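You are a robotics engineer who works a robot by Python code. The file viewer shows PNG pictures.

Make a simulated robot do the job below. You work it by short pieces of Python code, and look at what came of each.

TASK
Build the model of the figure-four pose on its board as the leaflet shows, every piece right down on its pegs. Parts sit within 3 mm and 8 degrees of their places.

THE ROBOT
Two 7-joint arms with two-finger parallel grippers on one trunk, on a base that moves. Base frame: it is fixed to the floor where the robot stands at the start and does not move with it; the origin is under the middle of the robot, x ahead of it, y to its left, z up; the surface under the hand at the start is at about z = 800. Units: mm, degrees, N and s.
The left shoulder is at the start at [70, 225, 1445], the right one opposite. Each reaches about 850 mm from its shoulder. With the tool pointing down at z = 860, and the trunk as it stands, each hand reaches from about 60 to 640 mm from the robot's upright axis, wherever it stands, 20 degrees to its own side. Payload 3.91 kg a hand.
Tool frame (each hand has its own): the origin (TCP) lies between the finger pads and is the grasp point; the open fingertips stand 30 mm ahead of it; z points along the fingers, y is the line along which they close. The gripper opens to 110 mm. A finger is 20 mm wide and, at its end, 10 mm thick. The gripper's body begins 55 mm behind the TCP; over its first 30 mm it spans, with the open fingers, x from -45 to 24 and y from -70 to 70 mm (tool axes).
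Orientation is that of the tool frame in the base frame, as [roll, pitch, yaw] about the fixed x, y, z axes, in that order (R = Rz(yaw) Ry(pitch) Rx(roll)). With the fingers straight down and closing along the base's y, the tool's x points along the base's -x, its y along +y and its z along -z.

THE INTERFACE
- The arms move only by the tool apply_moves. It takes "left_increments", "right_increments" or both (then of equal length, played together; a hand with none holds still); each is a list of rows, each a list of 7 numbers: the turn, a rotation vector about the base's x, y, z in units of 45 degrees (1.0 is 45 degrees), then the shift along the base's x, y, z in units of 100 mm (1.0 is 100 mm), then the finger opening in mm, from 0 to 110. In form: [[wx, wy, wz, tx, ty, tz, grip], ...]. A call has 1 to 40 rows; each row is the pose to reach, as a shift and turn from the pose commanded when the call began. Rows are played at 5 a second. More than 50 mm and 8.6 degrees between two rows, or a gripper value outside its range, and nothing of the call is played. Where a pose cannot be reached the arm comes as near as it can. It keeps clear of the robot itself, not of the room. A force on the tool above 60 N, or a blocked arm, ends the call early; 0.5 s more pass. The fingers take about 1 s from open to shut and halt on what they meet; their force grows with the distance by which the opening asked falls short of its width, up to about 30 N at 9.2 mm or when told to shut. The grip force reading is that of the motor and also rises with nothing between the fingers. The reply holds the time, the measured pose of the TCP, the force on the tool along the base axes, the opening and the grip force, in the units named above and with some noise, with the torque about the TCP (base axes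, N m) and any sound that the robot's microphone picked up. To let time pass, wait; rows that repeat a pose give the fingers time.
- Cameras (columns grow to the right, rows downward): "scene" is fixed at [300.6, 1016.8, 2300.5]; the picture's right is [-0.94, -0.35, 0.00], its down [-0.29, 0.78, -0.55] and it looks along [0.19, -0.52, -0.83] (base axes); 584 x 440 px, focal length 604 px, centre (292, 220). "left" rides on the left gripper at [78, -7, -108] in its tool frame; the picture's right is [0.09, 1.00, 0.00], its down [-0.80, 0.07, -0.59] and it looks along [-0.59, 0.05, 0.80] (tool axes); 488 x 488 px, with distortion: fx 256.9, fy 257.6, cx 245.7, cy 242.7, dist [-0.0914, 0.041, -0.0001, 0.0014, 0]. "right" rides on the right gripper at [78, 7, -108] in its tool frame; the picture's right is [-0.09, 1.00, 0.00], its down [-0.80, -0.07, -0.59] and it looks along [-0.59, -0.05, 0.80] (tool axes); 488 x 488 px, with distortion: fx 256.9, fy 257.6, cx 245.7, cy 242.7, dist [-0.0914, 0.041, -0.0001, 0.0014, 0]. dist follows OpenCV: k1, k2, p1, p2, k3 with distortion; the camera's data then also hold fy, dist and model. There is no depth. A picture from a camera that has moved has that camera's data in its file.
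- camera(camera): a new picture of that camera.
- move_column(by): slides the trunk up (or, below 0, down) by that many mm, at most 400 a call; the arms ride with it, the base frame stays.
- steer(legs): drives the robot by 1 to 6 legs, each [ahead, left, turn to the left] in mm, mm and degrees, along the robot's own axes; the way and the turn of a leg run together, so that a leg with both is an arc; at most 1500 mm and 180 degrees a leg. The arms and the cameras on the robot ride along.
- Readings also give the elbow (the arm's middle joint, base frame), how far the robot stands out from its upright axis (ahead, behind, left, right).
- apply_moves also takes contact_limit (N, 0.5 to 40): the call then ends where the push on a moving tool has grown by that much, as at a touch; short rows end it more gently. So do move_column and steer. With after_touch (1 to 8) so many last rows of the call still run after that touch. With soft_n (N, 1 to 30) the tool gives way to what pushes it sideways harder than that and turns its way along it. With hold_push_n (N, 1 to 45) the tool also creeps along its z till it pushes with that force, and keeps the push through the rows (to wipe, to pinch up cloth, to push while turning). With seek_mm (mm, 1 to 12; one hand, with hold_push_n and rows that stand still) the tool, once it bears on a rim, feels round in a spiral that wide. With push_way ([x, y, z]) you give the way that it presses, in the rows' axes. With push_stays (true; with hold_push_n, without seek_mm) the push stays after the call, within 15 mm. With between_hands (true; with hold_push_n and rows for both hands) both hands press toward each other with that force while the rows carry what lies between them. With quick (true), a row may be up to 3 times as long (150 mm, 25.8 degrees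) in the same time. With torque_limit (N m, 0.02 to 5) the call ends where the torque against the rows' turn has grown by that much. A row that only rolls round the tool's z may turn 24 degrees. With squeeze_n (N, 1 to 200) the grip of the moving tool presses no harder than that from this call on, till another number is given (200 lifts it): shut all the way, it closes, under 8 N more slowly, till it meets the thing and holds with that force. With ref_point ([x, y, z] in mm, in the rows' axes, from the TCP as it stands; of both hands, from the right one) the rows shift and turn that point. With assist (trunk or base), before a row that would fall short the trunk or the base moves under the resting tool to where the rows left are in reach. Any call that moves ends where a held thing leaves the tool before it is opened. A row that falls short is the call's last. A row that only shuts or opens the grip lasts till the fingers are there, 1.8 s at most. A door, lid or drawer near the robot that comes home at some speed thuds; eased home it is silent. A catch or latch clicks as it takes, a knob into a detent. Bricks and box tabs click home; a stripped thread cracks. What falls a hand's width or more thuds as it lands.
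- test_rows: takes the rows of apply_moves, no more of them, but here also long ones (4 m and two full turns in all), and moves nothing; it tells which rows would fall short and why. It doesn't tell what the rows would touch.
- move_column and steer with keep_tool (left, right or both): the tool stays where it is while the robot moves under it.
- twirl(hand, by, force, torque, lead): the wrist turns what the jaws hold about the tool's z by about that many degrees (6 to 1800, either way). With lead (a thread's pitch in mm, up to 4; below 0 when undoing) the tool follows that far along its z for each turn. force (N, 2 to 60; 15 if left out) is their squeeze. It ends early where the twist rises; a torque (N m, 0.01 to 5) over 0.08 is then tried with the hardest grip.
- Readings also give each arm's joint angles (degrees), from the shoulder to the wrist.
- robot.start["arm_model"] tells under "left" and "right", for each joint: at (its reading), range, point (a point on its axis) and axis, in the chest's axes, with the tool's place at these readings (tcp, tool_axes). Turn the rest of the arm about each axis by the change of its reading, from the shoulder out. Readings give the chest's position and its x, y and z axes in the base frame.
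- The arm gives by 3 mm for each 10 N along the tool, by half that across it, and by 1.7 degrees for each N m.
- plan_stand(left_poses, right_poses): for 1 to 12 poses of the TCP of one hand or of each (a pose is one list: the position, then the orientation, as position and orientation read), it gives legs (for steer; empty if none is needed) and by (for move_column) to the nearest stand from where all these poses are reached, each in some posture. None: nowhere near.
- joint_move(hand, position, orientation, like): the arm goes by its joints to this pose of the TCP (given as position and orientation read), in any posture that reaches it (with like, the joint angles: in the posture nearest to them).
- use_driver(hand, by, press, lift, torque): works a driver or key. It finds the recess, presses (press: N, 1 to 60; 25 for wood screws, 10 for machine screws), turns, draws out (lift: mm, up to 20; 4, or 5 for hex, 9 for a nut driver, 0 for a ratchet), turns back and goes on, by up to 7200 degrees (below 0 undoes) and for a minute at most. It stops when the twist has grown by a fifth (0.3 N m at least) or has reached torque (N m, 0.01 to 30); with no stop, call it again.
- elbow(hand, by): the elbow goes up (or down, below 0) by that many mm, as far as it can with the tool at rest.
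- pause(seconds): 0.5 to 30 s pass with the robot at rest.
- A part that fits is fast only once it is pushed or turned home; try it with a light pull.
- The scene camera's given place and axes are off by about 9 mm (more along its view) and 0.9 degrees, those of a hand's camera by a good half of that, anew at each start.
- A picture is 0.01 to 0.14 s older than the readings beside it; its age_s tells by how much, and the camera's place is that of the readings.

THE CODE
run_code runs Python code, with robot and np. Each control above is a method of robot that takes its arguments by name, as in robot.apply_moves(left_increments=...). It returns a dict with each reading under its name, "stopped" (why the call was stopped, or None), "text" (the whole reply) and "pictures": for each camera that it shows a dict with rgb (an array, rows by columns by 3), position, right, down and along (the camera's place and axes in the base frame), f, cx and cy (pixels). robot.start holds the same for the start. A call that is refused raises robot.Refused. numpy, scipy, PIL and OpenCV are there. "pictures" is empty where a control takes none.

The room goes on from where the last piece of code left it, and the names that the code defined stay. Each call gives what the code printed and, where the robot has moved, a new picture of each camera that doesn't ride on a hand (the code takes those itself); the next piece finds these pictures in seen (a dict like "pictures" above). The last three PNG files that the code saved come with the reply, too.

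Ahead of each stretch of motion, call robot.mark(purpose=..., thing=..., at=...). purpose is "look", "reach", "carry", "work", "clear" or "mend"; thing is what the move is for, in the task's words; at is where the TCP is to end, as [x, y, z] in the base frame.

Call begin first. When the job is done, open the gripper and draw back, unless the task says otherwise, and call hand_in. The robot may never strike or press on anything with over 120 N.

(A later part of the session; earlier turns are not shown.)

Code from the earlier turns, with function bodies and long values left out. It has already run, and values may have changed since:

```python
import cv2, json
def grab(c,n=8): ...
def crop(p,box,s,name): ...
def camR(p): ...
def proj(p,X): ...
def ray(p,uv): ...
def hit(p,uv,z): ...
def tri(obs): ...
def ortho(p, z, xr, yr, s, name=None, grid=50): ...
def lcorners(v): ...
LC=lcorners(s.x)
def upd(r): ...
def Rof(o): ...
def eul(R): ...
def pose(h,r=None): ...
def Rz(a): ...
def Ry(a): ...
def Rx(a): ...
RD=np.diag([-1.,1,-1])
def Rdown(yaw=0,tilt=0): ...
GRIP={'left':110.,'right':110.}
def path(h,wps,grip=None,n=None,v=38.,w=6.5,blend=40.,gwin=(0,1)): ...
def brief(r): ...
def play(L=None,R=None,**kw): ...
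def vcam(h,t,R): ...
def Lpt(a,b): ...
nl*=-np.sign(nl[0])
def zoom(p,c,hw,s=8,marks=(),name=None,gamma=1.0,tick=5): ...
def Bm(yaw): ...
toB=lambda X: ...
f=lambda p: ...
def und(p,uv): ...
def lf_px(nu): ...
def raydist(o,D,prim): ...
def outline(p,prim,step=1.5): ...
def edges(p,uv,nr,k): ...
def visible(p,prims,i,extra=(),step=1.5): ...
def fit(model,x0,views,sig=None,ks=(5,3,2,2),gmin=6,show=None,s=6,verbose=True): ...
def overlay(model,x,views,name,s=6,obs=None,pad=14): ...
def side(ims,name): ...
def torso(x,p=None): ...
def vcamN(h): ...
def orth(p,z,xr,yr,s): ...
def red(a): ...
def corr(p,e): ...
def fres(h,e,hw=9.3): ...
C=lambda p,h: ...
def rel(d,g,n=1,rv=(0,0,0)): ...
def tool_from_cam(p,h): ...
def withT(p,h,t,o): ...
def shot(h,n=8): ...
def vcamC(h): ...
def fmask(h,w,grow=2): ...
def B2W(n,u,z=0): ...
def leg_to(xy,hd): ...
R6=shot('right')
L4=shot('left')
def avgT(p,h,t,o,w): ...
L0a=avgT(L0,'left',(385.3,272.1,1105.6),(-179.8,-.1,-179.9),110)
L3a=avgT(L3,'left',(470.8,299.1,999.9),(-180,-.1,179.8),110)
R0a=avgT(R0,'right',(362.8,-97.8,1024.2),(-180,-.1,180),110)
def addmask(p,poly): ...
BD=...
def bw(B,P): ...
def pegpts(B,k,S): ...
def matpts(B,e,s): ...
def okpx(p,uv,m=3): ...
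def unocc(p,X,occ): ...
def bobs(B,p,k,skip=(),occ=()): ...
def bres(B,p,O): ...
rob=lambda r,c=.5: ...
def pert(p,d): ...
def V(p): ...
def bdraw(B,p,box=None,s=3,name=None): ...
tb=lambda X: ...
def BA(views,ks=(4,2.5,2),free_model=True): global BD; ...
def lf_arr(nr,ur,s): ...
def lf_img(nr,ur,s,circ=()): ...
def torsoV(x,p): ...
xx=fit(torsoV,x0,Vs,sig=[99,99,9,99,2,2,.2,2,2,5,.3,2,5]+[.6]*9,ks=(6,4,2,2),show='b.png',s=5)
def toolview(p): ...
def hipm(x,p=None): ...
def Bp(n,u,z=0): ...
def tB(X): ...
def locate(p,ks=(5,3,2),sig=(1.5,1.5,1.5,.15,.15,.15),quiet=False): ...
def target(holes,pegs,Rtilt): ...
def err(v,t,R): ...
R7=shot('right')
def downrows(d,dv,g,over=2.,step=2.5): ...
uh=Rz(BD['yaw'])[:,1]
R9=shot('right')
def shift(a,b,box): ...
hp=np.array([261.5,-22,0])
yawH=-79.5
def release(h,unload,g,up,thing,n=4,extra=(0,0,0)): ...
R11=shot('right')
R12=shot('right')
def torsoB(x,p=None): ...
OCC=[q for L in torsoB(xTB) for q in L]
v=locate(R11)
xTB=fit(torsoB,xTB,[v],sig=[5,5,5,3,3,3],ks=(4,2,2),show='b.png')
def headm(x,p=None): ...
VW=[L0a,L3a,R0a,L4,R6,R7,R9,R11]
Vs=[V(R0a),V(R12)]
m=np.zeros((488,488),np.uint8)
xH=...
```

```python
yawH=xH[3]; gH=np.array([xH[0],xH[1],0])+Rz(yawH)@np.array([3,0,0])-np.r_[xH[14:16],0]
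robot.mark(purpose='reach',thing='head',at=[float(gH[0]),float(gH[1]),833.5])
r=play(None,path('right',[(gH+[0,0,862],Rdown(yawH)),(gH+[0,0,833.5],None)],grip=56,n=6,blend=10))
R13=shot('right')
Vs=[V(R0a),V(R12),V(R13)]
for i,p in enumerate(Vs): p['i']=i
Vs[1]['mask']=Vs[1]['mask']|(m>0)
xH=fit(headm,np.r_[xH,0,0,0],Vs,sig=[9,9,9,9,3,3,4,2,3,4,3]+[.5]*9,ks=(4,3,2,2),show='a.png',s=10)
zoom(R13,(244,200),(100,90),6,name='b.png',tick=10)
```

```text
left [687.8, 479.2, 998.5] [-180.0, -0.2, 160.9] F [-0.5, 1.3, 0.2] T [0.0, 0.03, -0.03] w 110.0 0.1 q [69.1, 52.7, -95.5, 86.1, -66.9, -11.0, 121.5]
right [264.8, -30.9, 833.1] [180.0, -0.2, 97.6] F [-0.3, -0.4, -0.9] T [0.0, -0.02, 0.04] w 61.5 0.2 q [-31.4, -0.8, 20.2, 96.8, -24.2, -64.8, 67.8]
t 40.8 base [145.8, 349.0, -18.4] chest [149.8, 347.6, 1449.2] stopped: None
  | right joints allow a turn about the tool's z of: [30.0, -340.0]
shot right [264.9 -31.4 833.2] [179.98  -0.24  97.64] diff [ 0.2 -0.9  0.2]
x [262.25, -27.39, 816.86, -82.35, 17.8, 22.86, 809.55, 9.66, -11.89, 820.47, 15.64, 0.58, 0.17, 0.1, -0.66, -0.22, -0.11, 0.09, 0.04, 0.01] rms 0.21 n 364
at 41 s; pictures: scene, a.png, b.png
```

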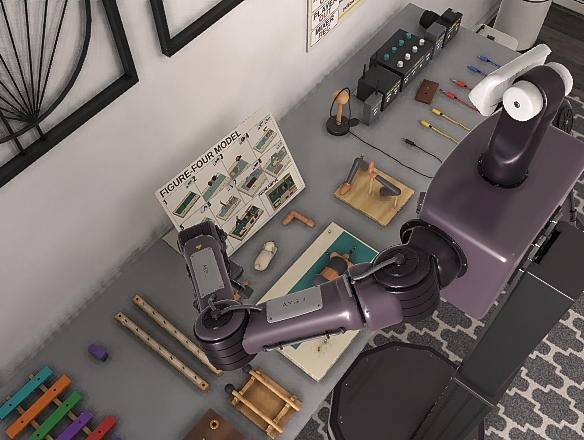

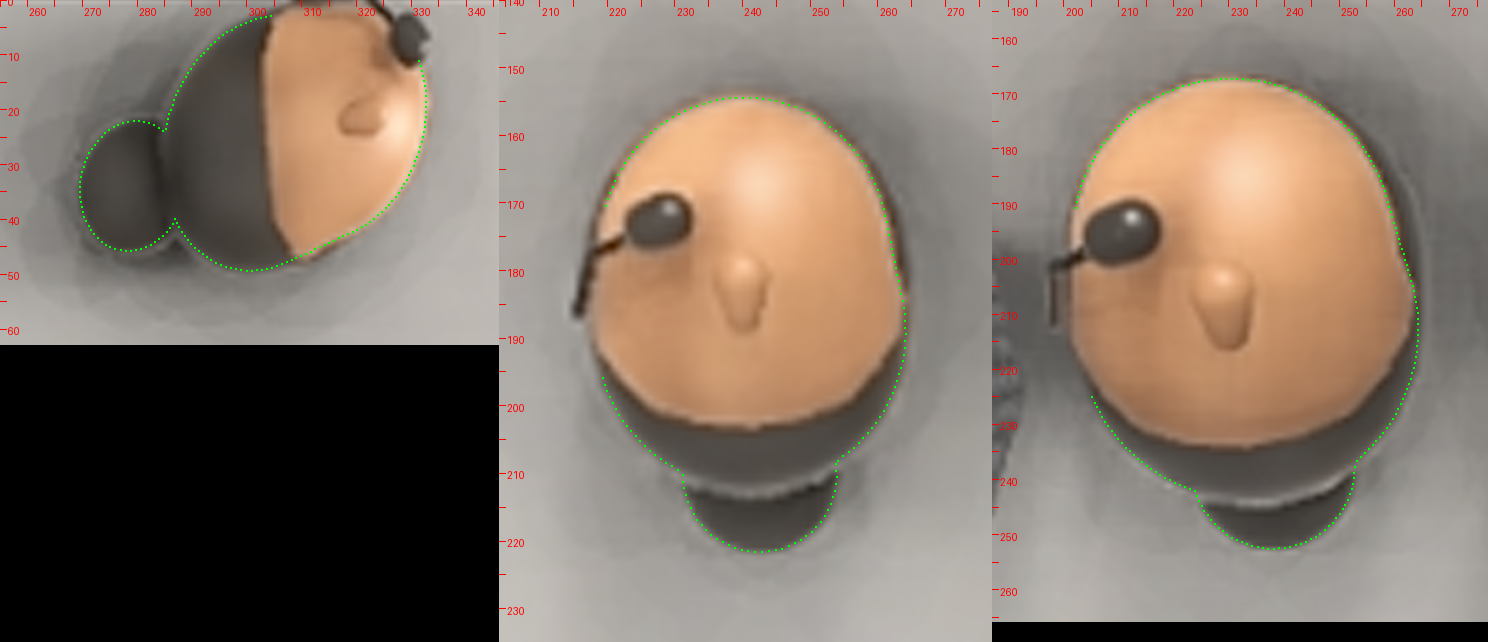

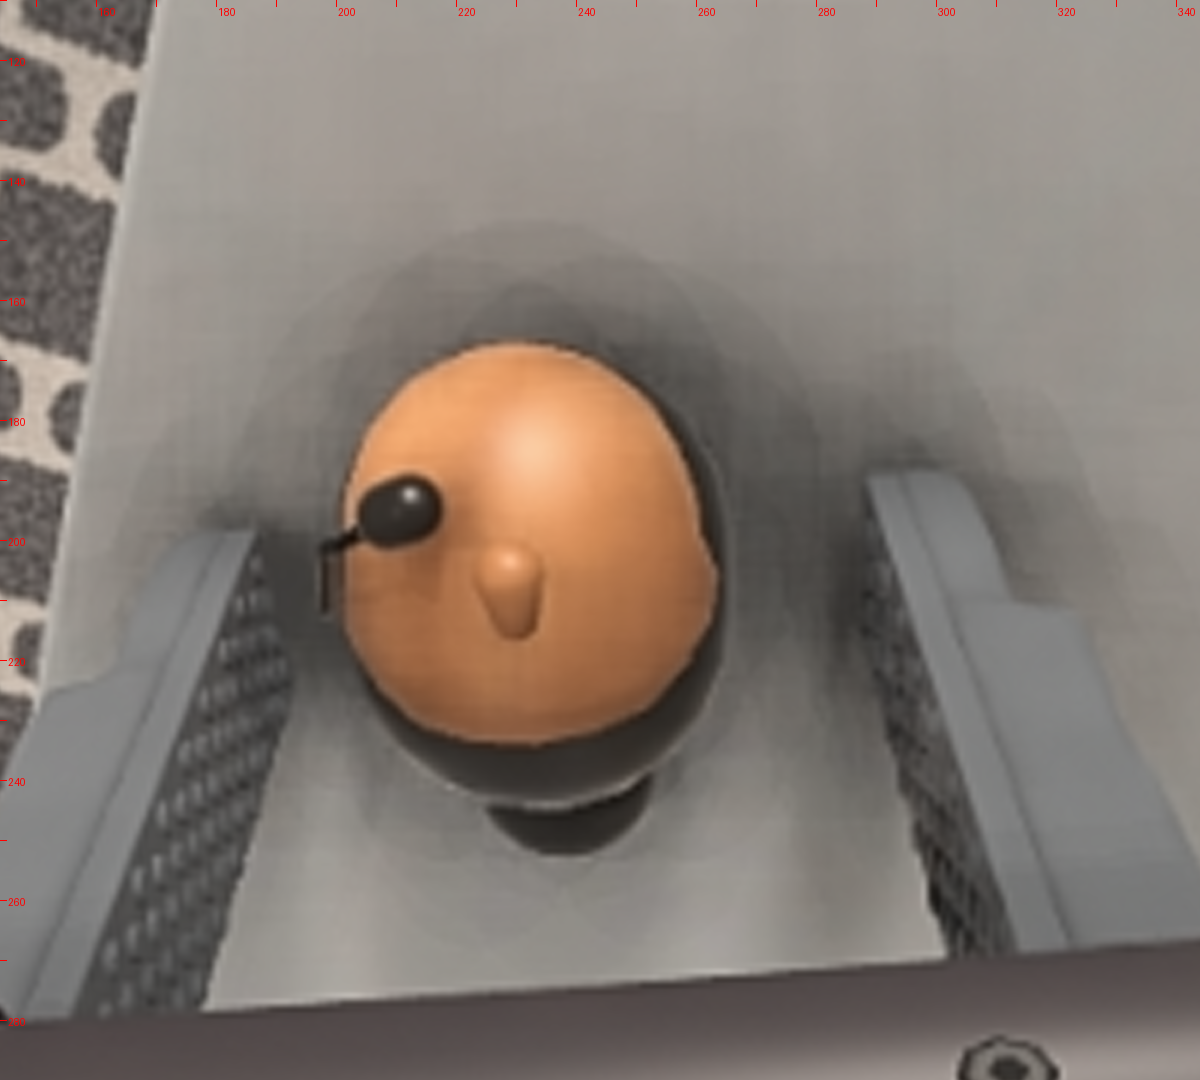

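```python
c=np.r_[xH[:2]+xH[17:19],0]+Rz(xH[3])@np.array([3,0,0]); d=c-R13['t']; d[2]=0; print(d)
r=play(None,rel(d,50,1)+rel(d,0,1),squeeze_n=20)
R14=shot('right')
def rigid(model,xs,origin,Rbase):
    """6-DoF wrapper: local prims about origin"""
    def f(x,p=None):
        Rm=Rbase@Rz(x[3])@Ry(x[4])@Rx(x[5]); g=lambda L:[(x[:3]+Rm@(a-origin),ra,x[:3]+Rm@(b-origin),rb) for a,ra,b,rb in L]
        pr,ex=model(xs); return g(pr),g(ex)
    f.R=lambda x:Rbase@Rz(x[3])@Ry(x[4])@Rx(x[5]); return f
xHl=xH[:11].copy(); xHl[[0,1,3]]=0
headT=rigid(headm,xHl,np.array([0,0,xH[2]]),RD)
for p in (R13,R14):
    xh=fit(headT,[3,0,16.3,0,0,0],[toolview(p)],sig=[5,5,.5,5,1,1],ks=(4,2,2),show='a.png',s=10)
zoom(R14,(244,200),(100,90),6,name='b.png',tick=10)
```

```text
[-2.15668885  1.03111832  0.        ]
left [687.8, 479.2, 998.5] [-180.0, -0.2, 160.9] F [0.8, 0.7, 0.3] T [-0.02, -0.02, 0.0] w 110.0 0.0 q [69.1, 52.7, -95.5, 86.1, -66.9, -11.0, 121.5]
right [263.0, -29.4, 831.6] [-179.6, -0.3, 97.6] F [0.7, 0.6, -0.3] T [0.01, -0.01, 0.04] w 37.6 17.7 q [-31.8, -0.6, 19.8, 97.0, -23.8, -65.0, 67.9]
t 42.3 base [145.8, 349.0, -18.4] chest [149.7, 347.6, 1449.2] stopped: None
  | right joints allow a turn about the tool's z of: [30.0, -340.0]
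shot right [263.  -29.6 832.8] [-179.64   -0.29   97.66] diff [ 0.1 -0.3  2.4]
x [4.26, -2.0, 16.32, 0.07, -0.2, 0.0] rms 0.25 n 139
x [2.26, 0.18, 16.23, 0.05, -0.29, 0.01] rms 0.2 n 115
at 42 s; pictures: scene, a.png, b.png
```

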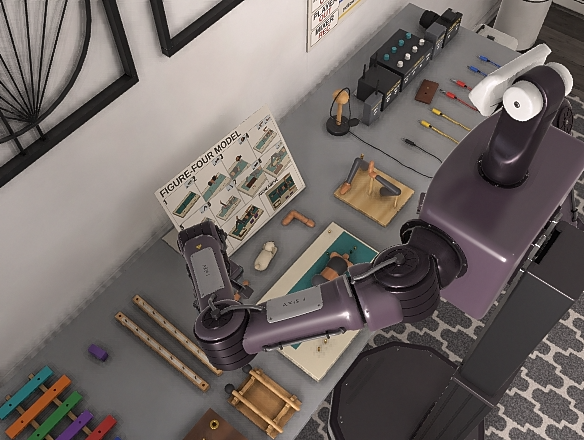

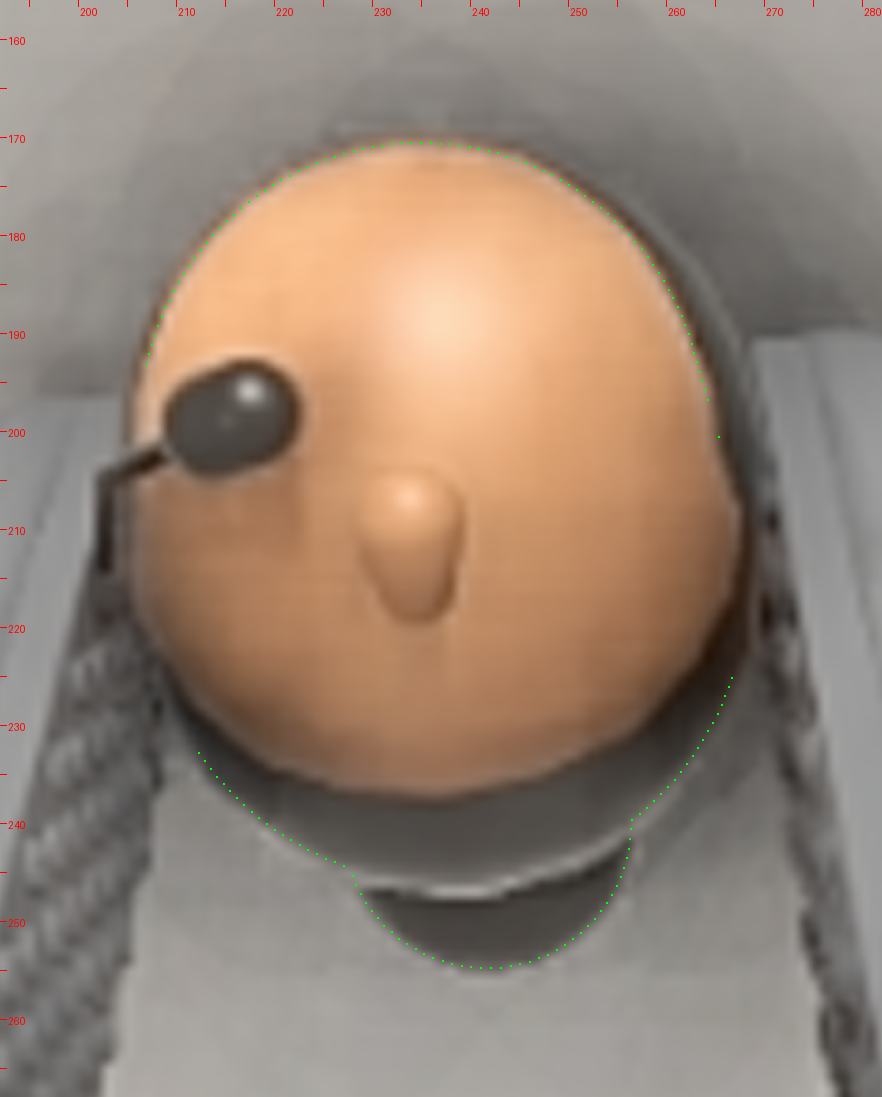

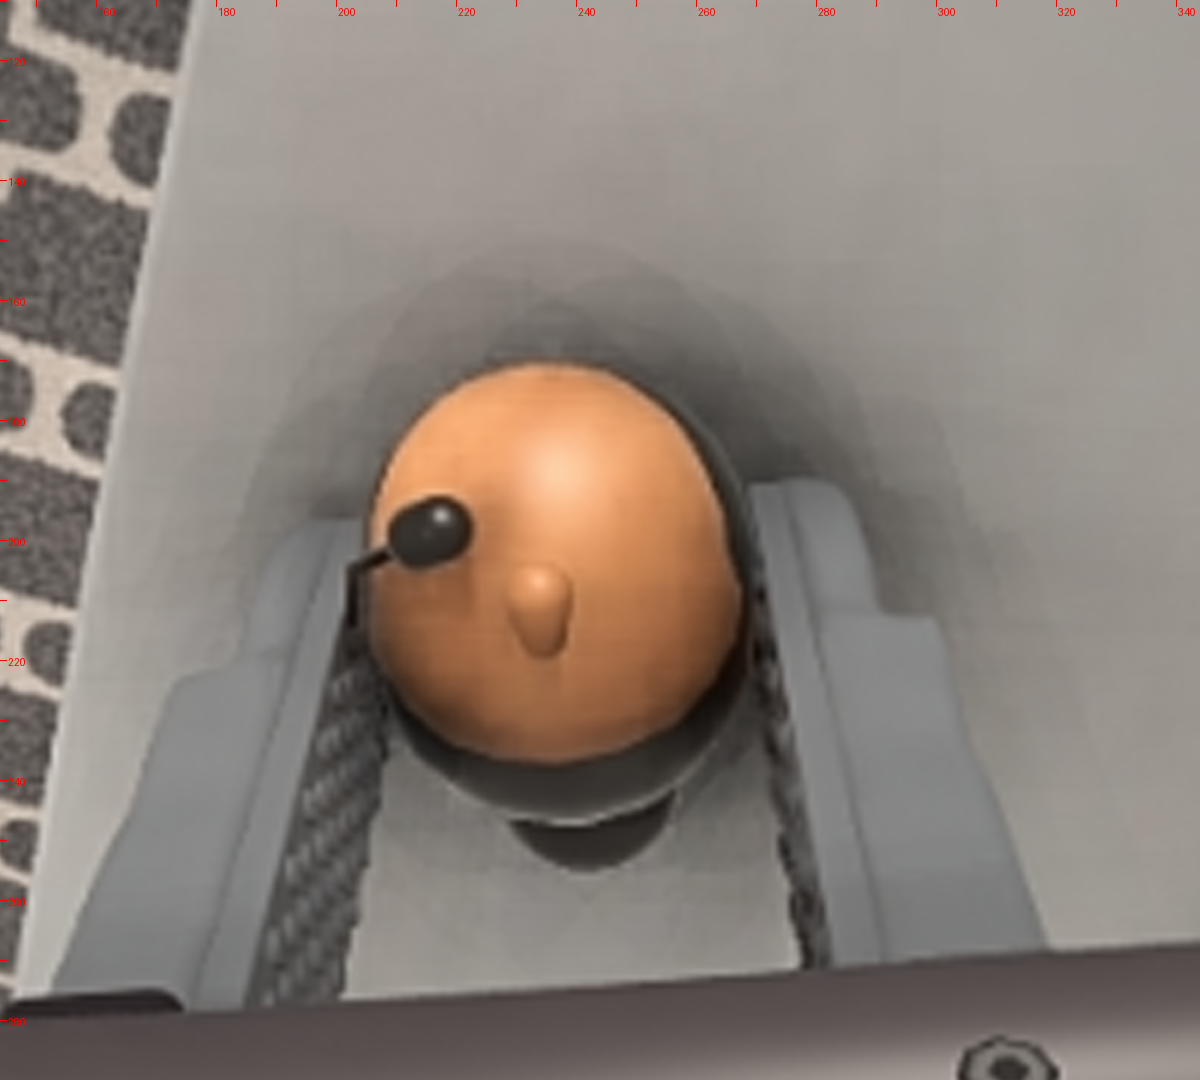

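```python
holesH=[(3.96+9.05,.1,33),(3.96-9.05,.1,33)]
tH_,RH_=target(holesH,('h1','h2'),Rdown(0)); RH_=Rdown(BD['yaw']-90); print(tH_,eul(RH_),tB(tH_))
p0,_=pose('right')
robot.mark(purpose='carry',thing='head',at=[float(x) for x in tH_])
r=play(None,path('right',[(p0+[0,0,70],None),(tH_+[0,0,60]-uh*10,RH_),(tH_+[0,0,20],None)],grip=0,v=34,blend=30))
HEADM=[(198,195),(208,175),(235,165),(262,177),(275,205),(275,260),(205,262)]
R15=shot('right'); R15['occ']=OCC; addmask(R15,HEADM); v=locate(R15); d,dv=err(v,tH_,RH_)
q=toolview(R15); q['mask']=fmask('right',37.6); xh=fit(headT,xh,[q],sig=[5,5,.5,5,1,1],ks=(4,2,2),show='b.png',s=8)
print('torso',fit(torsoB,xTB,[v],sig=[5,5,5,3,3,3],ks=(4,2,2),verbose=False).round(2))
bdraw(BD,v,name='a.png')
```

```text
[450.53345173 137.43823086 855.44076142] [-180.            0.           71.77751282] [155.17776245  38.09120716  33.        ]
left [687.9, 479.6, 998.4] [-180.0, -0.2, 160.9] F [0.0, 0.5, 0.8] T [0.0, 0.02, 0.03] w 110.0 0.1 q [69.1, 52.8, -95.5, 86.3, -66.9, -11.1, 121.7]
right [449.9, 136.6, 874.1] [179.6, -0.2, 71.8] F [-0.4, 0.0, -0.3] T [0.0, 0.0, 0.01] w 37.6 17.4 q [-11.5, 3.7, -23.3, 91.4, 6.4, -78.8, 106.6]
t 45.4 base [145.7, 349.0, -18.4] chest [151.4, 347.2, 1449.8] stopped: None
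  | right joints allow a turn about the tool's z of: [90.0, -360.0]
shot right [449.5 136.2 874.9] [ 1.7966e+02 -1.6000e-01  7.1870e+01] diff [-0.8 -0.8  1.6]
locate d [ 0.39  0.4   0.85 -0.07  0.03 -0.03] sd [0.12 0.12 0.14 0.11 0.1  0.03] mad 0.22 [0, 1, 'aNs', 'aNh', 'aFs', 'b1a', 'aFh']
to go (world) [  0.64   0.86 -20.32] board [  0.34   1.01 -20.32] turn [ 0.03  0.34 -0.06]
x [2.56, 0.26, 15.9, 0.42, -0.24, 0.01] rms 0.24 n 116
torso [ 1.5531e+02  1.8577e+02  1.4380e+01  3.6000e-01 -1.1200e+00 -9.0000e-02]
at 45 s; pictures: scene, b.png, a.png
```

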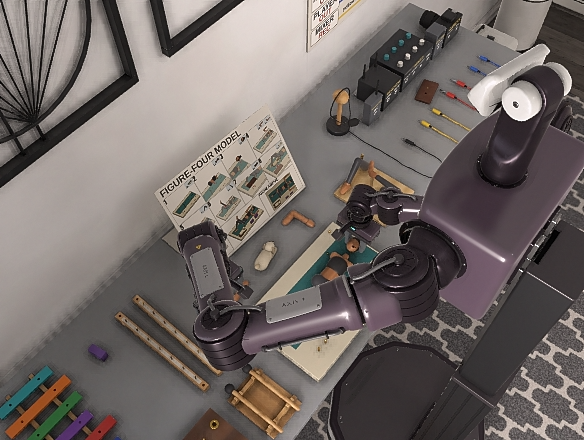

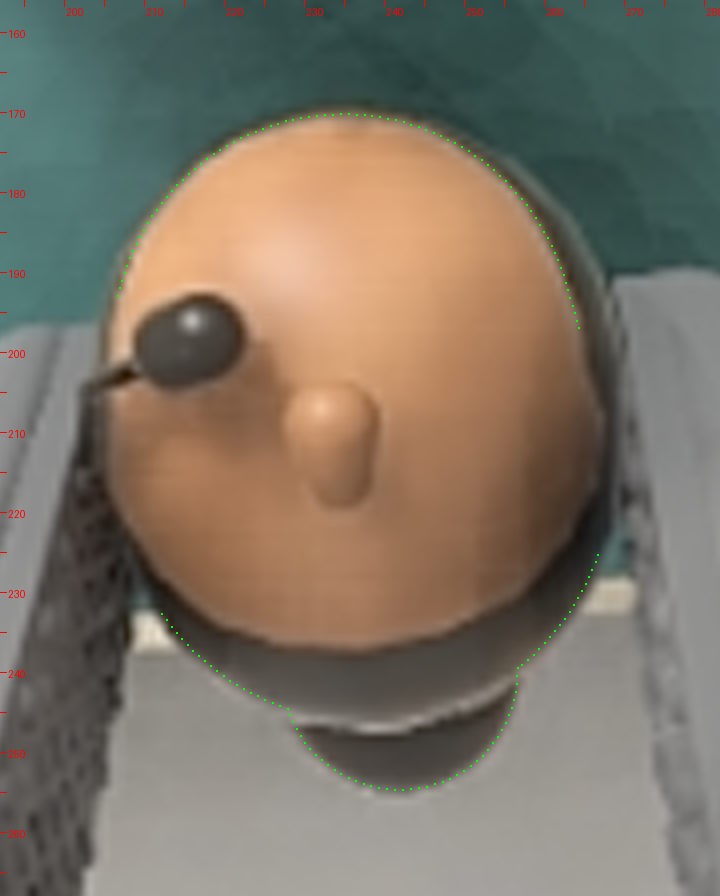

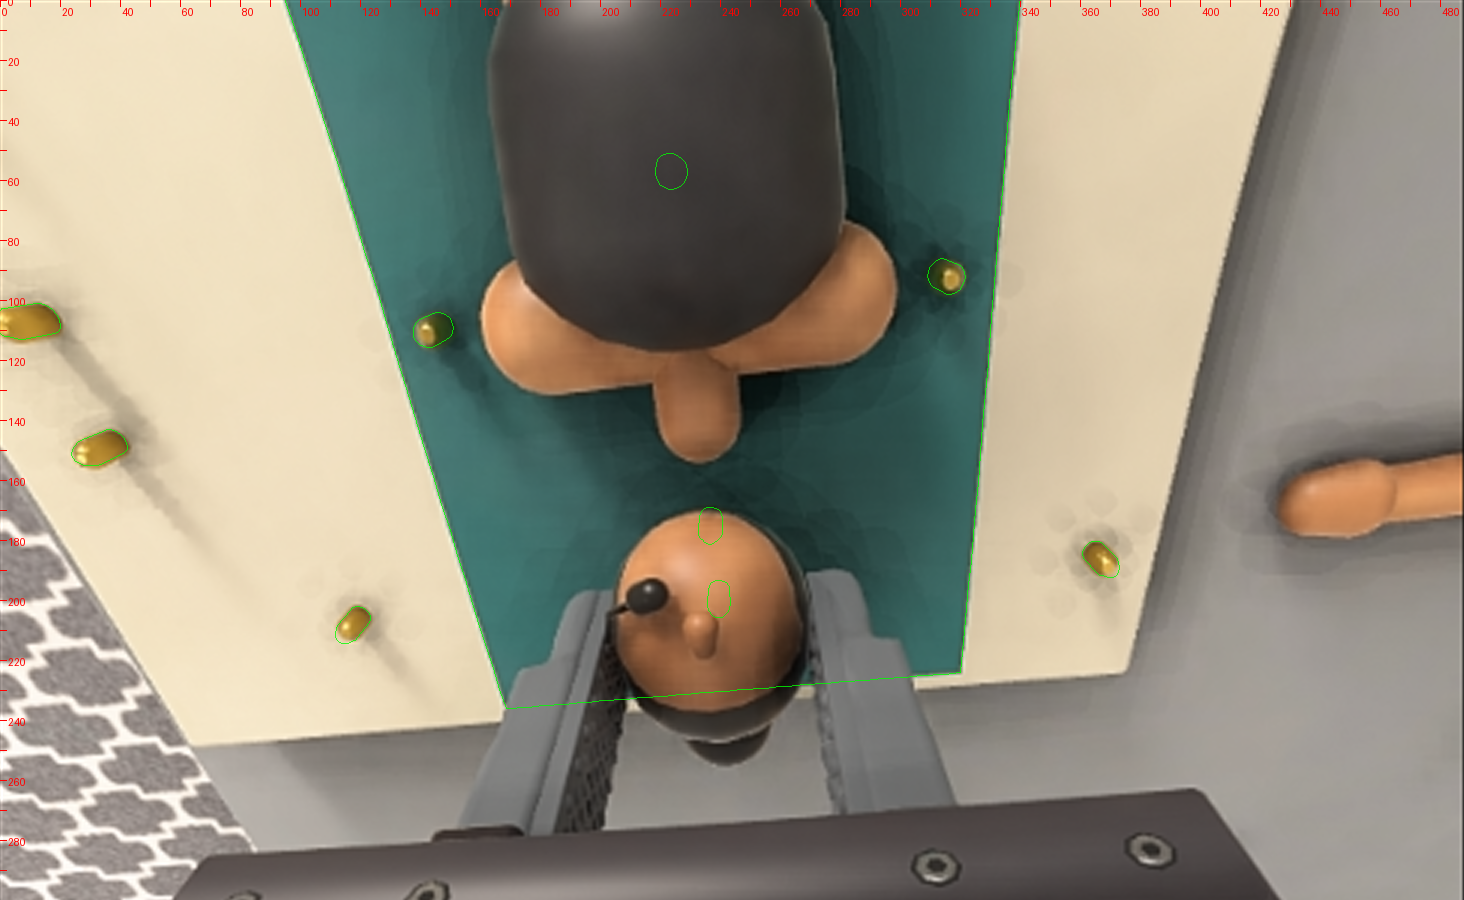

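```python
r=play(None,downrows(d-uh*.15,dv*[1,1,0],0,over=2.5,step=2.3),contact_limit=6)
R16=shot('right'); R16['occ']=OCC; addmask(R16,HEADM); v=locate(R16); d,dv=err(v,tH_,RH_)
q=toolview(R16); q['mask']=fmask('right',37.6); xh=fit(headT,xh,[q],sig=[5,5,.5,5,1,1],ks=(4,2,2),show='b.png',s=8)
bdraw(BD,v,name='a.png')
```

```text
left [687.9, 479.5, 998.3] [-180.0, -0.2, 160.9] F [-0.2, 0.3, -0.6] T [-0.01, 0.02, 0.0] w 110.0 0.0 q [69.1, 52.8, -95.5, 86.3, -66.9, -11.1, 121.6]
right [450.6, 138.0, 855.7] [-179.9, 0.2, 71.9] F [-1.0, 0.0, 0.2] T [-0.01, 0.05, 0.02] w 37.6 17.6 q [-9.9, 3.9, -23.6, 87.1, 2.8, -76.5, 110.4]
t 48.1 base [145.7, 349.0, -18.4] chest [151.3, 347.1, 1449.9] stopped: stopped in row 10 (right hand): the force on the tool changed by as much as was asked; the commanded pose now lies on the row's line, as far along as the tool got
  | right joints allow a turn about the tool's z of: [80.0, -360.0]
  | stopped in row 10 (right hand): the force on the tool changed by as much as was asked; the commanded pose now lies on the row's line, as far along as the tool got
shot right [451.1 137.7 856.4] [-179.89    0.25   71.93] diff [ 1.1 -0.6  1.4]
locate d [-0.38  0.03  0.24 -0.09  0.01 -0.06] sd [0.09 0.08 0.12 0.11 0.09 0.03] mad 0.24 [0, 1, 'aNs', 'aNh', 'aFs', 'b1a', 'aFh']
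to go (world) [-0.23 -0.3  -1.22] board [-0.12 -0.36 -1.22] turn [ 0.29 -0.2  -0.09]
x [2.58, 0.17, 16.0, 0.17, 0.17, 0.01] rms 0.35 n 115
at 48 s; pictures: scene, b.png, a.png
```

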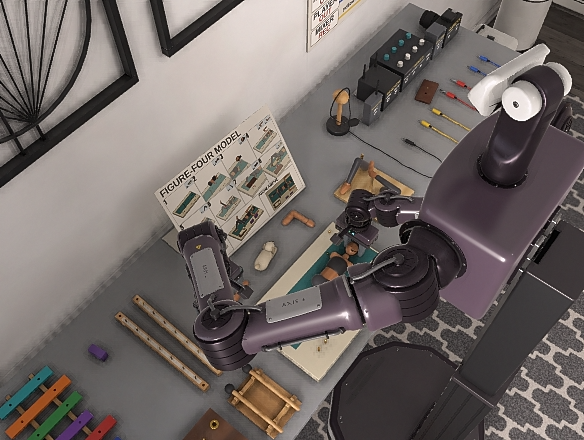

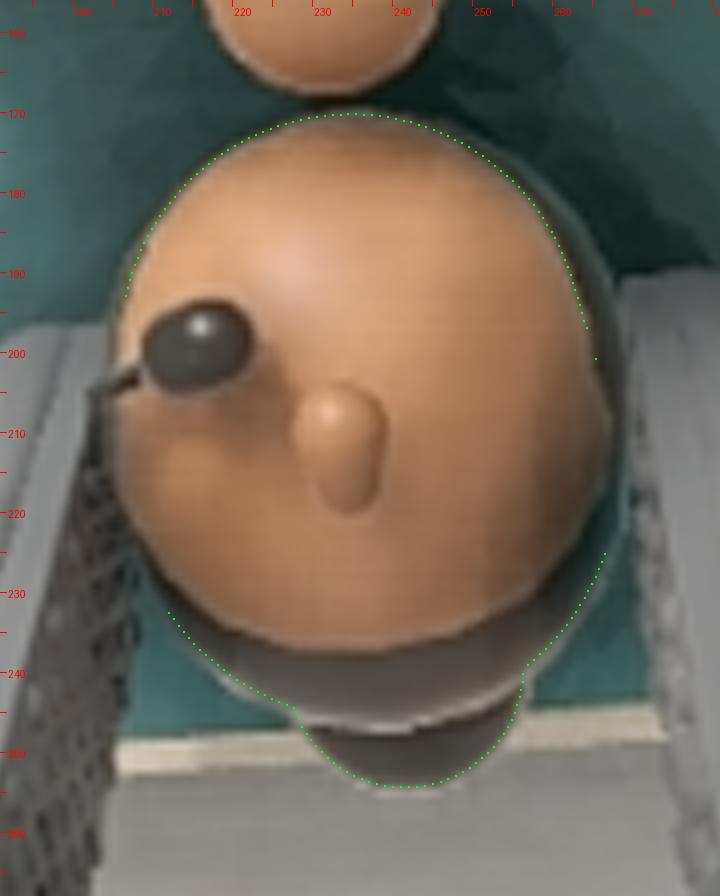

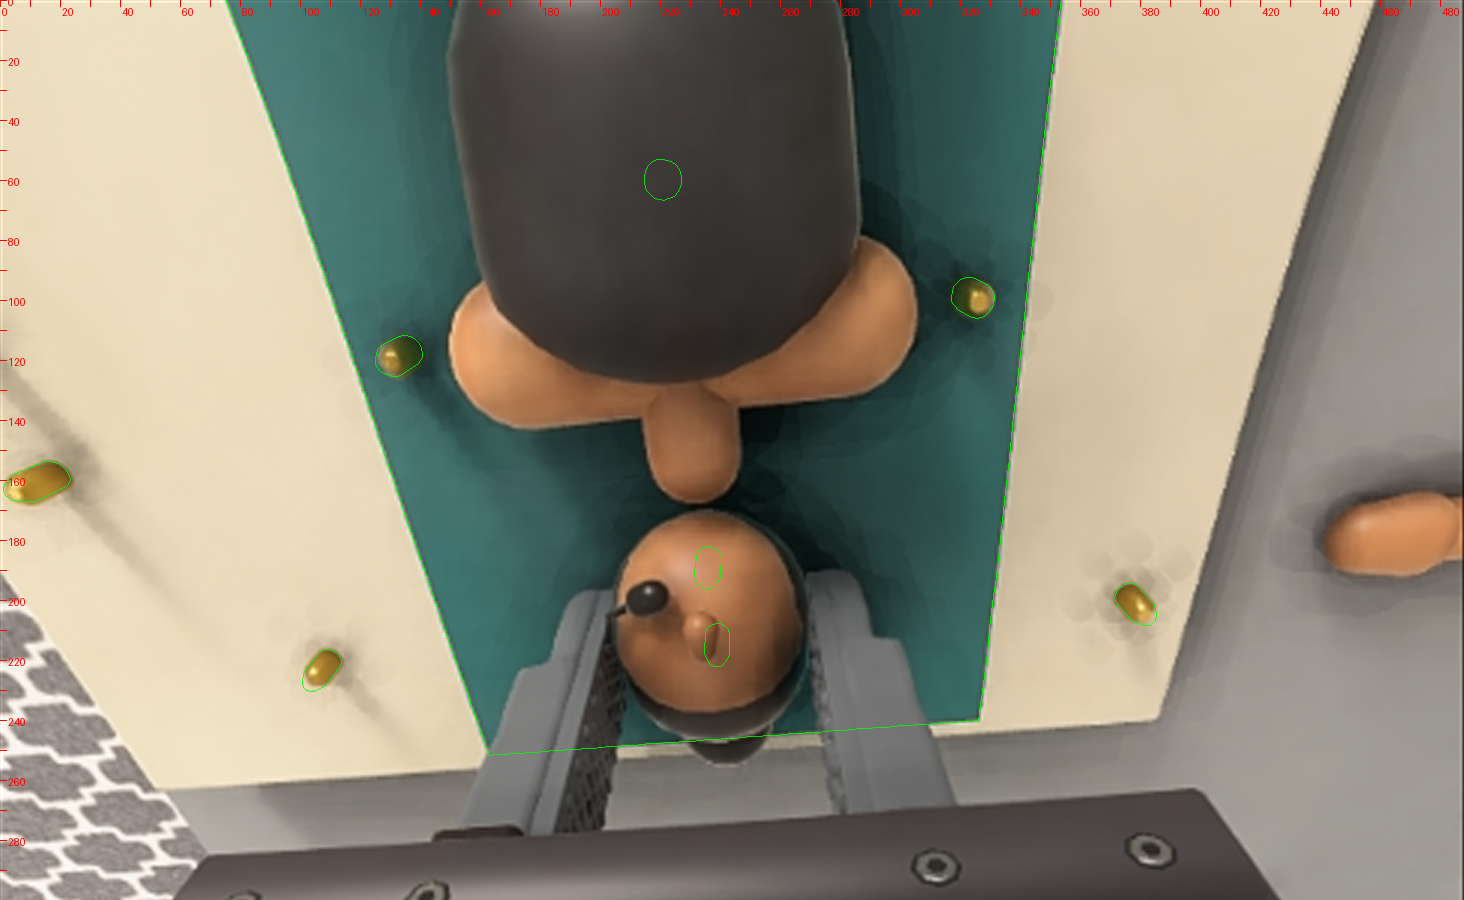

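```python
robot.mark(purpose='work',thing='head: press down on its pegs',at=[float(x) for x in tH_])
dd=np.array([0,0,-4.5]); r=play(None,rel(dd,0,3)+rel(dd,0,1)*2,contact_limit=16)
R17=shot('right'); R17['occ']=OCC; addmask(R17,HEADM); v=locate(R17); d,dv=err(v,tH_,RH_)
def armm(x,p=None,sg=1):
    X,Y,Z,yaw,Lu,rs,re1,re2,rw,Lw,rh1,Lh1,rh2,Lh2,zs,ze,zh,ang=x[:18]   # origin elbow; a along the forearm; the upper arm to the sg side
    off=x[18+3*p['i']:21+3*p['i']] if (p is not None and 'i' in p and len(x)>18) else 0
    T=lambda a,b,z:np.array([X,Y,Z])+Rz(yaw)@np.array([a,b,z])+off
    return [(T(Lu*np.radians(ang),sg*Lu,zs),rs,T(0,0,ze),re1),(T(0,0,ze),re2,T(Lw,0,zh),rw),(T(Lh1,0,zh),rh1,T(Lh2,0,zh),rh2)],[]
armF=lambda x,p=None:armm(x,p,-1); armN=lambda x,p=None:armm(x,p,1)
e=hit(V(R6),(431,152),808); h=hit(V(R6),(380,159),808); s=hit(V(R6),(440,117),808); print(e,h,s)
AS=[40,9.5,8.5,8,7,55,9,61,8,70,8,8,8,0]; ASG=[9,9,.01,9,2,2,2,2,2,.1,2,3,2,3,3,3,3,1]
Vs=[V(R6),V(R11)]
for i,p in enumerate(Vs): p['i']=i
xA1=fit(armF,np.r_[e[:2],800,np.degrees(np.arctan2(*(h-e)[1::-1])),AS,np.zeros(6)],Vs,sig=ASG+[.2]*6,ks=(5,3,2,2),show='a.png',s=8)
e=hit(V(L4),(183,171.5),808); h=hit(V(L4),(133,178.5),808); s=hit(V(L4),(191,202),808); print(e,h,s)
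Vs=[V(L4),V(L0a),V(L3a)]
for i,p in enumerate(Vs): p['i']=i
xA2=fit(armN,np.r_[e[:2],800,np.degrees(np.arctan2(*(h-e)[1::-1])),xA1[4:18],np.zeros(9)],Vs,sig=ASG+[.2]*9,ks=(4,3,2,2),show='b.png',s=8)
```

```text
left [687.5, 479.7, 998.4] [-180.0, -0.1, 160.9] F [0.0, 0.2, 0.4] T [0.02, 0.03, 0.02] w 110.0 0.0 q [69.1, 52.6, -95.6, 86.0, -66.8, -11.0, 121.5]
right [450.6, 138.0, 855.6] [-179.8, 0.1, 71.9] F [-3.0, -1.8, 11.7] T [0.06, 0.08, -0.02] w 37.6 18.0 q [-9.8, 3.7, -23.3, 86.8, 2.7, -76.5, 110.2]
t 49.2 base [145.7, 349.0, -18.4] chest [149.3, 348.4, 1449.1] stopped: None
  | right joints allow a turn about the tool's z of: [70.0, -360.0]
shot right [451.2 137.7 856.3] [-1.7982e+02  1.6000e-01  7.1930e+01] diff [ 1.2 -0.7  1.4]
locate d [-0.39  0.06  0.3  -0.11 -0.01 -0.06] sd [0.09 0.08 0.12 0.11 0.09 0.03] mad 0.23 [0, 1, 'aNs', 'aNh', 'aFs', 'b1a', 'aFh']
to go (world) [-0.26 -0.27 -1.16] board [-0.17 -0.34 -1.16] turn [ 0.21 -0.21 -0.09]
[660.07478261  72.04458754 808.        ] [599.78612271  88.38690423 808.        ] [670.31890307 110.6409746  808.        ]
x [660.55, 70.84, 800.0, 164.88, 39.91, 9.25, 8.49, 8.44, 6.89, 55.0, 9.23, 58.82, 7.77, 68.55, 5.8, 5.29, 5.97, 0.16, 0.1, -0.04, 0.08, -0.1, 0.04, -0.11] rms 0.16 n 352
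[706.17158004 404.74676838 808.        ] [698.84332979 342.41069448 808.        ] [746.17272304 399.72488866 808.        ]
x [708.83, 404.02, 800.0, -98.04, 39.45, 9.52, 8.43, 8.33, 6.77, 55.0, 9.06, 58.37, 7.62, 67.93, 6.03, 6.18, 5.34, 0.13, -0.04, 0.04, -0.02, 0.02, -0.02, 0.01, 0.02, -0.02, 0.02] rms 0.17 n 289
at 49 s; pictures: scene, a.png, b.png
```

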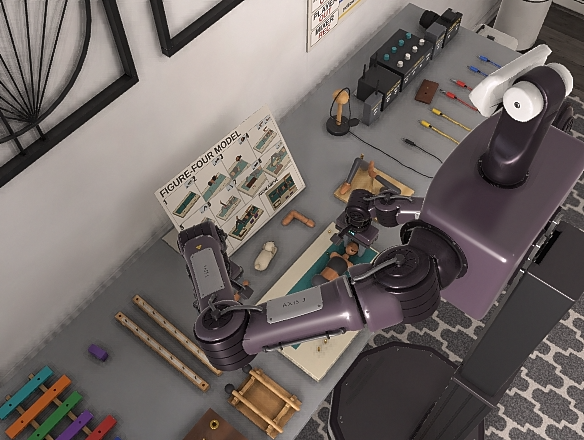

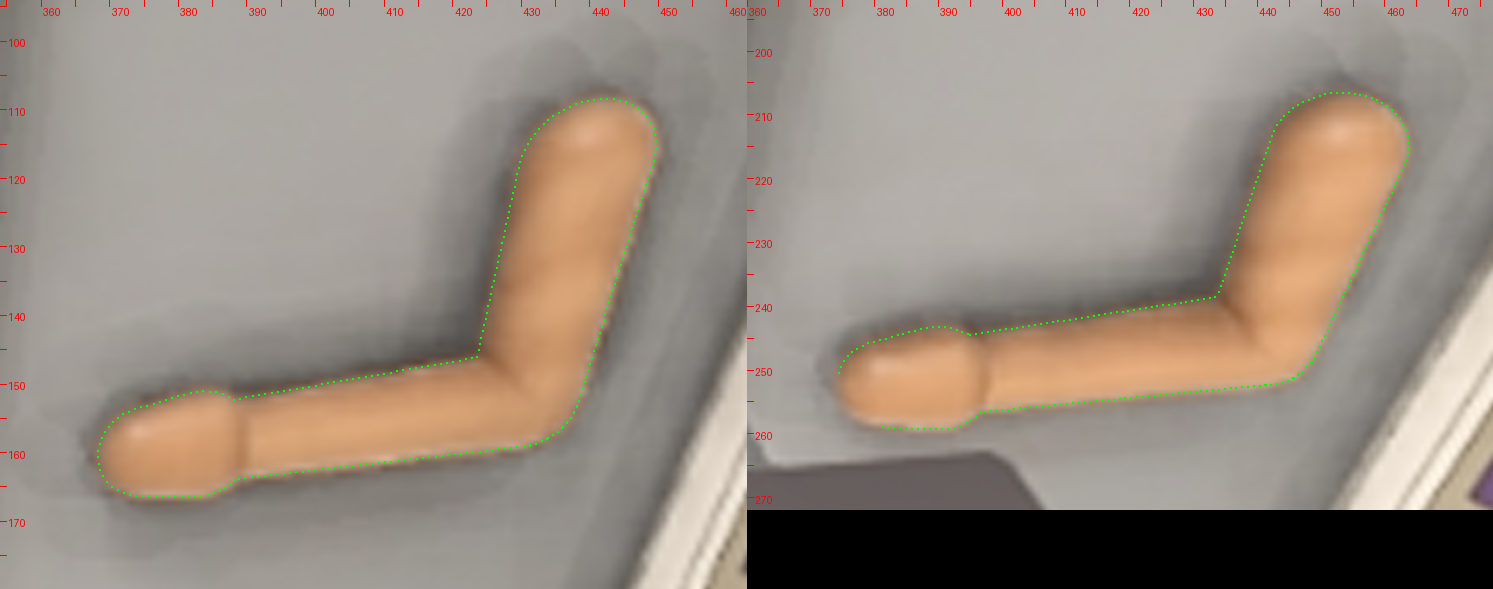

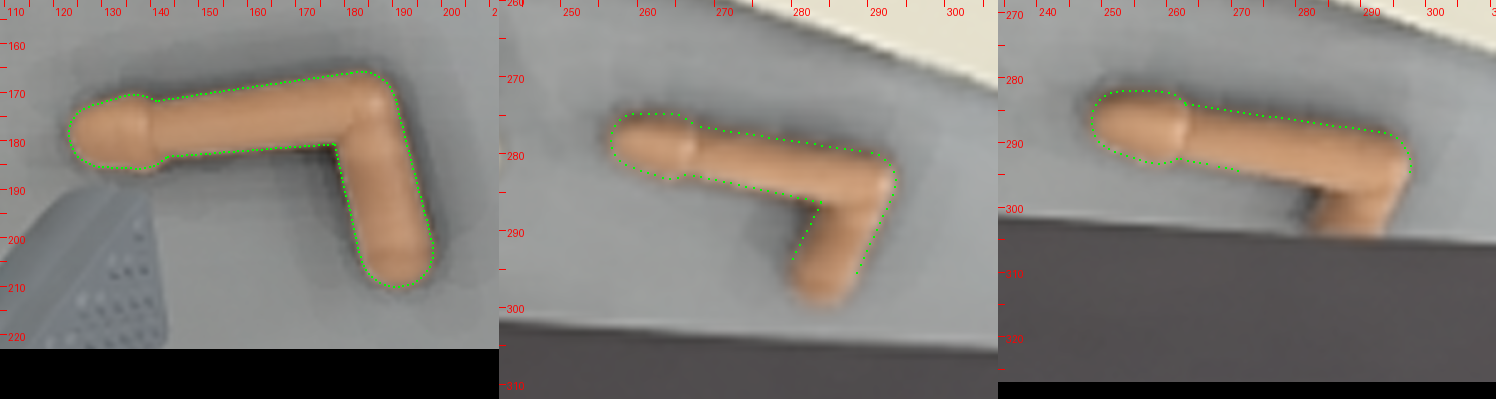

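```python
DZ=np.array([0,0,140.])
g1=np.r_[xA1[:2],0]+Rz(xA1[3])@np.array([30,0,0]); g2=np.r_[xA2[:2],0]+Rz(xA2[3])@np.array([30,0,0])
print(g1,g2)
for dy in (180,0):
    y1=xA1[3]-dy
    wp=[(pose('right')[0]+[0,0,70],None),(g1+[0,0,900]+DZ,Rdown(y1)),(g1+[0,0,832]+DZ,None),(g1+[0,0,900]+DZ,None),(Bp(244,66,80)+DZ,Rdown(y1+86.9)),(Bp(244,66,32)+DZ,None)]
    if dy==0: wp.insert(1,(pose('right')[0]+[30,0,120],Rdown(-180)))
    print('R',y1,robot.test_rows(right_increments=path('right',wp,n=40))['text'])
for dy in (0,180):
    y2=xA2[3]+dy
    wp=[(g2+[0,0,900]+DZ,Rdown(y2)),(g2+[0,0,832]+DZ,None),(g2+[0,0,930]+DZ,None),(Bp(66,66,110)+DZ,Rdown(y2-10)),(Bp(66,66,32)+DZ,None)]
    Lr=path('left',wp,n=40); Rr=path('right',[(Bp(200,-150,200)+DZ,Rdown(-18))],n=20); Rr+=[Rr[-1]]*20
    print('L',y2,robot.test_rows(left_increments=Lr,right_increments=Rr)['text'])
```

```text
[631.58481488  78.66637512   0.        ] [704.63160704 374.31380243   0.        ]
R -15.117173643077251 right hand would fall short: row 24, 25, 26, 27, 28, 29, 30, 31, 32, 33, 34, 35, 36, 37, 38, 39, 40 (row 24: the arm would meet the robot's body; short by 4.0 mm and 2.0 degrees; another posture of the arm reaches the last pose; with assist the robot looks for a place from which the rows are in reach)
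R 164.88282635692275 every row is in reach
L -98.03533215305053 right hand would fall short: row 14, 15, 16, 17, 18, 19, 20, 21, 22, 23, 24, 25, 26, 27, 28, 29, 30, 31, 32, 33, 34, 35, 36, 37, 38, 39, 40 (row 14: the arm would meet the robot's body; short by 8.0 mm and 2.0 degrees; another posture of the arm reaches the last pose; with assist the robot looks for a place from which the rows are in reach)
L 81.96466784694947 left hand would fall short: row 12, 13, 14, 15, 16, 17, 18, 19, 20, 21, 22, 23, 24, 25, 26, 27, 28, 29, 30, 31, 32, 33, 34, 35, 36, 37, 38, 39, 40 (row 12: joint 5, 7 at its end (1 is at the shoulder); short by 8.0 mm and 7.0 degrees; the last pose is in reach with the trunk moved by -150.0 mm; with assist the robot looks for a place from which the rows are in reach)
right hand would fall short: row 14, 15, 16, 17, 18, 19, 20, 21, 22, 23, 24, 25, 26, 27, 28, 29, 30, 31, 32, 33, 34, 35, 36, 37, 38, 39, 40 (row 14: the arm would meet the robot's body; short by 8.0 mm and 2.0 degrees; another posture of the arm reaches the last pose; with assist the robot looks for a place from which the rows are in reach)
at 49 s; pictures: scene
```

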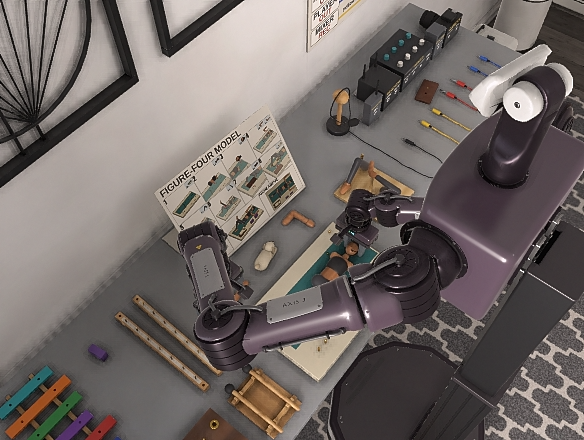

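```python
y1=xA1[3]; y2=xA2[3]
for dz in (90,110):
    DZ=np.array([0,0,float(dz)])
    wr=[(pose('right')[0]+[0,0,70],None),(g1+[0,0,875]+DZ,Rdown(y1)),(g1+[0,0,830]+DZ,None)]
    wl=[(g2+[0,0,875]+DZ,Rdown(y2)),(g2+[0,0,830]+DZ,None)]
    print(dz,robot.test_rows(left_increments=path('left',wl,n=24),right_increments=path('right',wr,n=24))['text'])
Rr_=Rdown(y1); print('camera to leaflet',(g1+[0,0,832]+Rr_@np.array([78,7,-108])-LC[0])@nl,[(round((g1+[0,0,832]+Rr_@np.array([24,y,-55])-LC[0])@nl)) for y in(-70,70)])
Rl_=Rdown(y2); print([(round((g2+[0,0,832]+Rl_@np.array([x,y,-55])-LC[0])@nl)) for y in(-70,70) for x in (-45,24)])
```

```text
90 right hand would fall short: row 23, 24 (row 23: the arm would meet the robot's body; short by 5.0 mm and 0.0 degrees; another posture of the arm reaches the last pose; with assist the robot looks for a place from which the rows are in reach)
110 every row is in reach
camera to leaflet 57.40274389547728 [83, 71]
[180, 194, 63, 76]
at 49 s; pictures: scene
```

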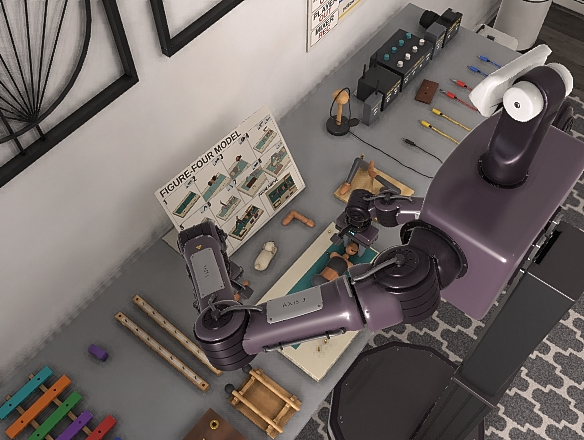

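```python
r=release('right',3.3,56,60,'head')
R18=shot('right'); R18['occ']=OCC; zoom(R18,(244,150),(244,150),2.5,name='c.png',tick=10)
robot.mark(purpose='reach',thing='the two arms',at=[float(g1[0]),float(g1[1]),832.])
Lr=path('left',[(g2+[0,0,995],Rdown(y2))],grip=38,n=16); Rr=path('right',[(g1+[0,0,995],Rdown(y1))],grip=38,n=16)
t=robot.test_rows(left_increments=Lr,right_increments=Rr)['text']; print(t)
if 'every row' in t:
    r=play(Lr,Rr); R19=shot('right'); L5=shot('left')
    r=upd(robot.move_column(by=-120)); brief(r)
    R20=shot('right'); L6=shot('left')
    zoom(R20,(244,150),(244,150),2.5,name='a.png',tick=10); zoom(L6,(244,150),(244,150),2.5,name='b.png',tick=10)
```

```text
left [688.0, 479.6, 998.4] [-180.0, -0.2, 160.9] F [-0.5, 0.1, -0.4] T [0.0, 0.0, 0.05] w 110.0 0.1 q [69.1, 52.8, -95.5, 86.3, -66.9, -11.0, 121.6]
right [451.0, 137.2, 916.3] [-179.8, 0.1, 71.9] F [0.4, -0.1, -0.3] T [0.0, -0.01, -0.03] w 55.7 0.0 q [-11.9, 5.2, -23.9, 98.9, 4.1, -85.9, 109.6]
t 51.2 base [145.8, 349.0, -18.4] chest [149.8, 347.5, 1449.7] stopped: None
  | right joints allow a turn about the tool's z of: [130.0, -360.0]
shot right [450.9 136.6 916.7] [-179.84    0.18   71.87] diff [-0.2 -1.1  0.9]
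every row is in reach
left [704.5, 374.8, 995.9] [-179.8, 0.3, 82.1] F [-0.2, -0.8, -0.4] T [0.01, -0.02, -0.01] w 37.8 0.2 q [77.2, 33.8, -106.5, 75.5, -64.3, -4.4, 53.1]
right [631.5, 79.9, 994.1] [179.6, 0.1, -15.1] F [-0.9, -1.4, -0.8] T [-0.04, -0.01, 0.01] w 37.8 0.0 q [24.0, -6.8, -22.6, 68.3, 44.2, -94.2, 155.4]
t 55.7 base [145.8, 349.0, -18.4] chest [151.6, 346.2, 1448.1] stopped: None
  | left joints allow a turn about the tool's z of: [240.0, -130.0]
  | right joints allow a turn about the tool's z of: [30.0, -360.0]
shot right [630.8  80.5 994. ] [ 1.7964e+02  1.2000e-01 -1.5070e+01] diff [-1.3  1.3 -0.1]
shot left [704.6 374.9 996.1] [-179.8     0.32   82.1 ] diff [0.1 0.2 0.5]
left [706.4, 373.7, 876.2] [-179.9, 0.3, 82.1] F [-1.4, -0.4, 0.5] T [-0.01, 0.02, -0.01] w 37.8 0.1 q [77.7, 33.6, -107.3, 75.5, -63.9, -4.0, 53.4]
right [630.4, 80.1, 874.8] [179.6, 0.2, -15.3] F [-0.3, 0.8, 1.1] T [-0.02, -0.05, 0.02] w 37.8 0.1 q [24.4, -7.0, -22.7, 67.6, 46.1, -94.0, 153.9]
t 57.7 base [145.8, 349.0, -18.4] chest [152.1, 347.2, 1330.4] stopped: None
shot right [630.5  79.8 874.4] [179.62   0.22 -15.34] diff [ 0.1 -0.6 -0.7]
shot left [704.8 373.8 876.7] [-179.9     0.31   82.09] diff [-3.3  0.2  0.9]
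at 58 s; pictures: scene, c.png, a.png, b.png
```

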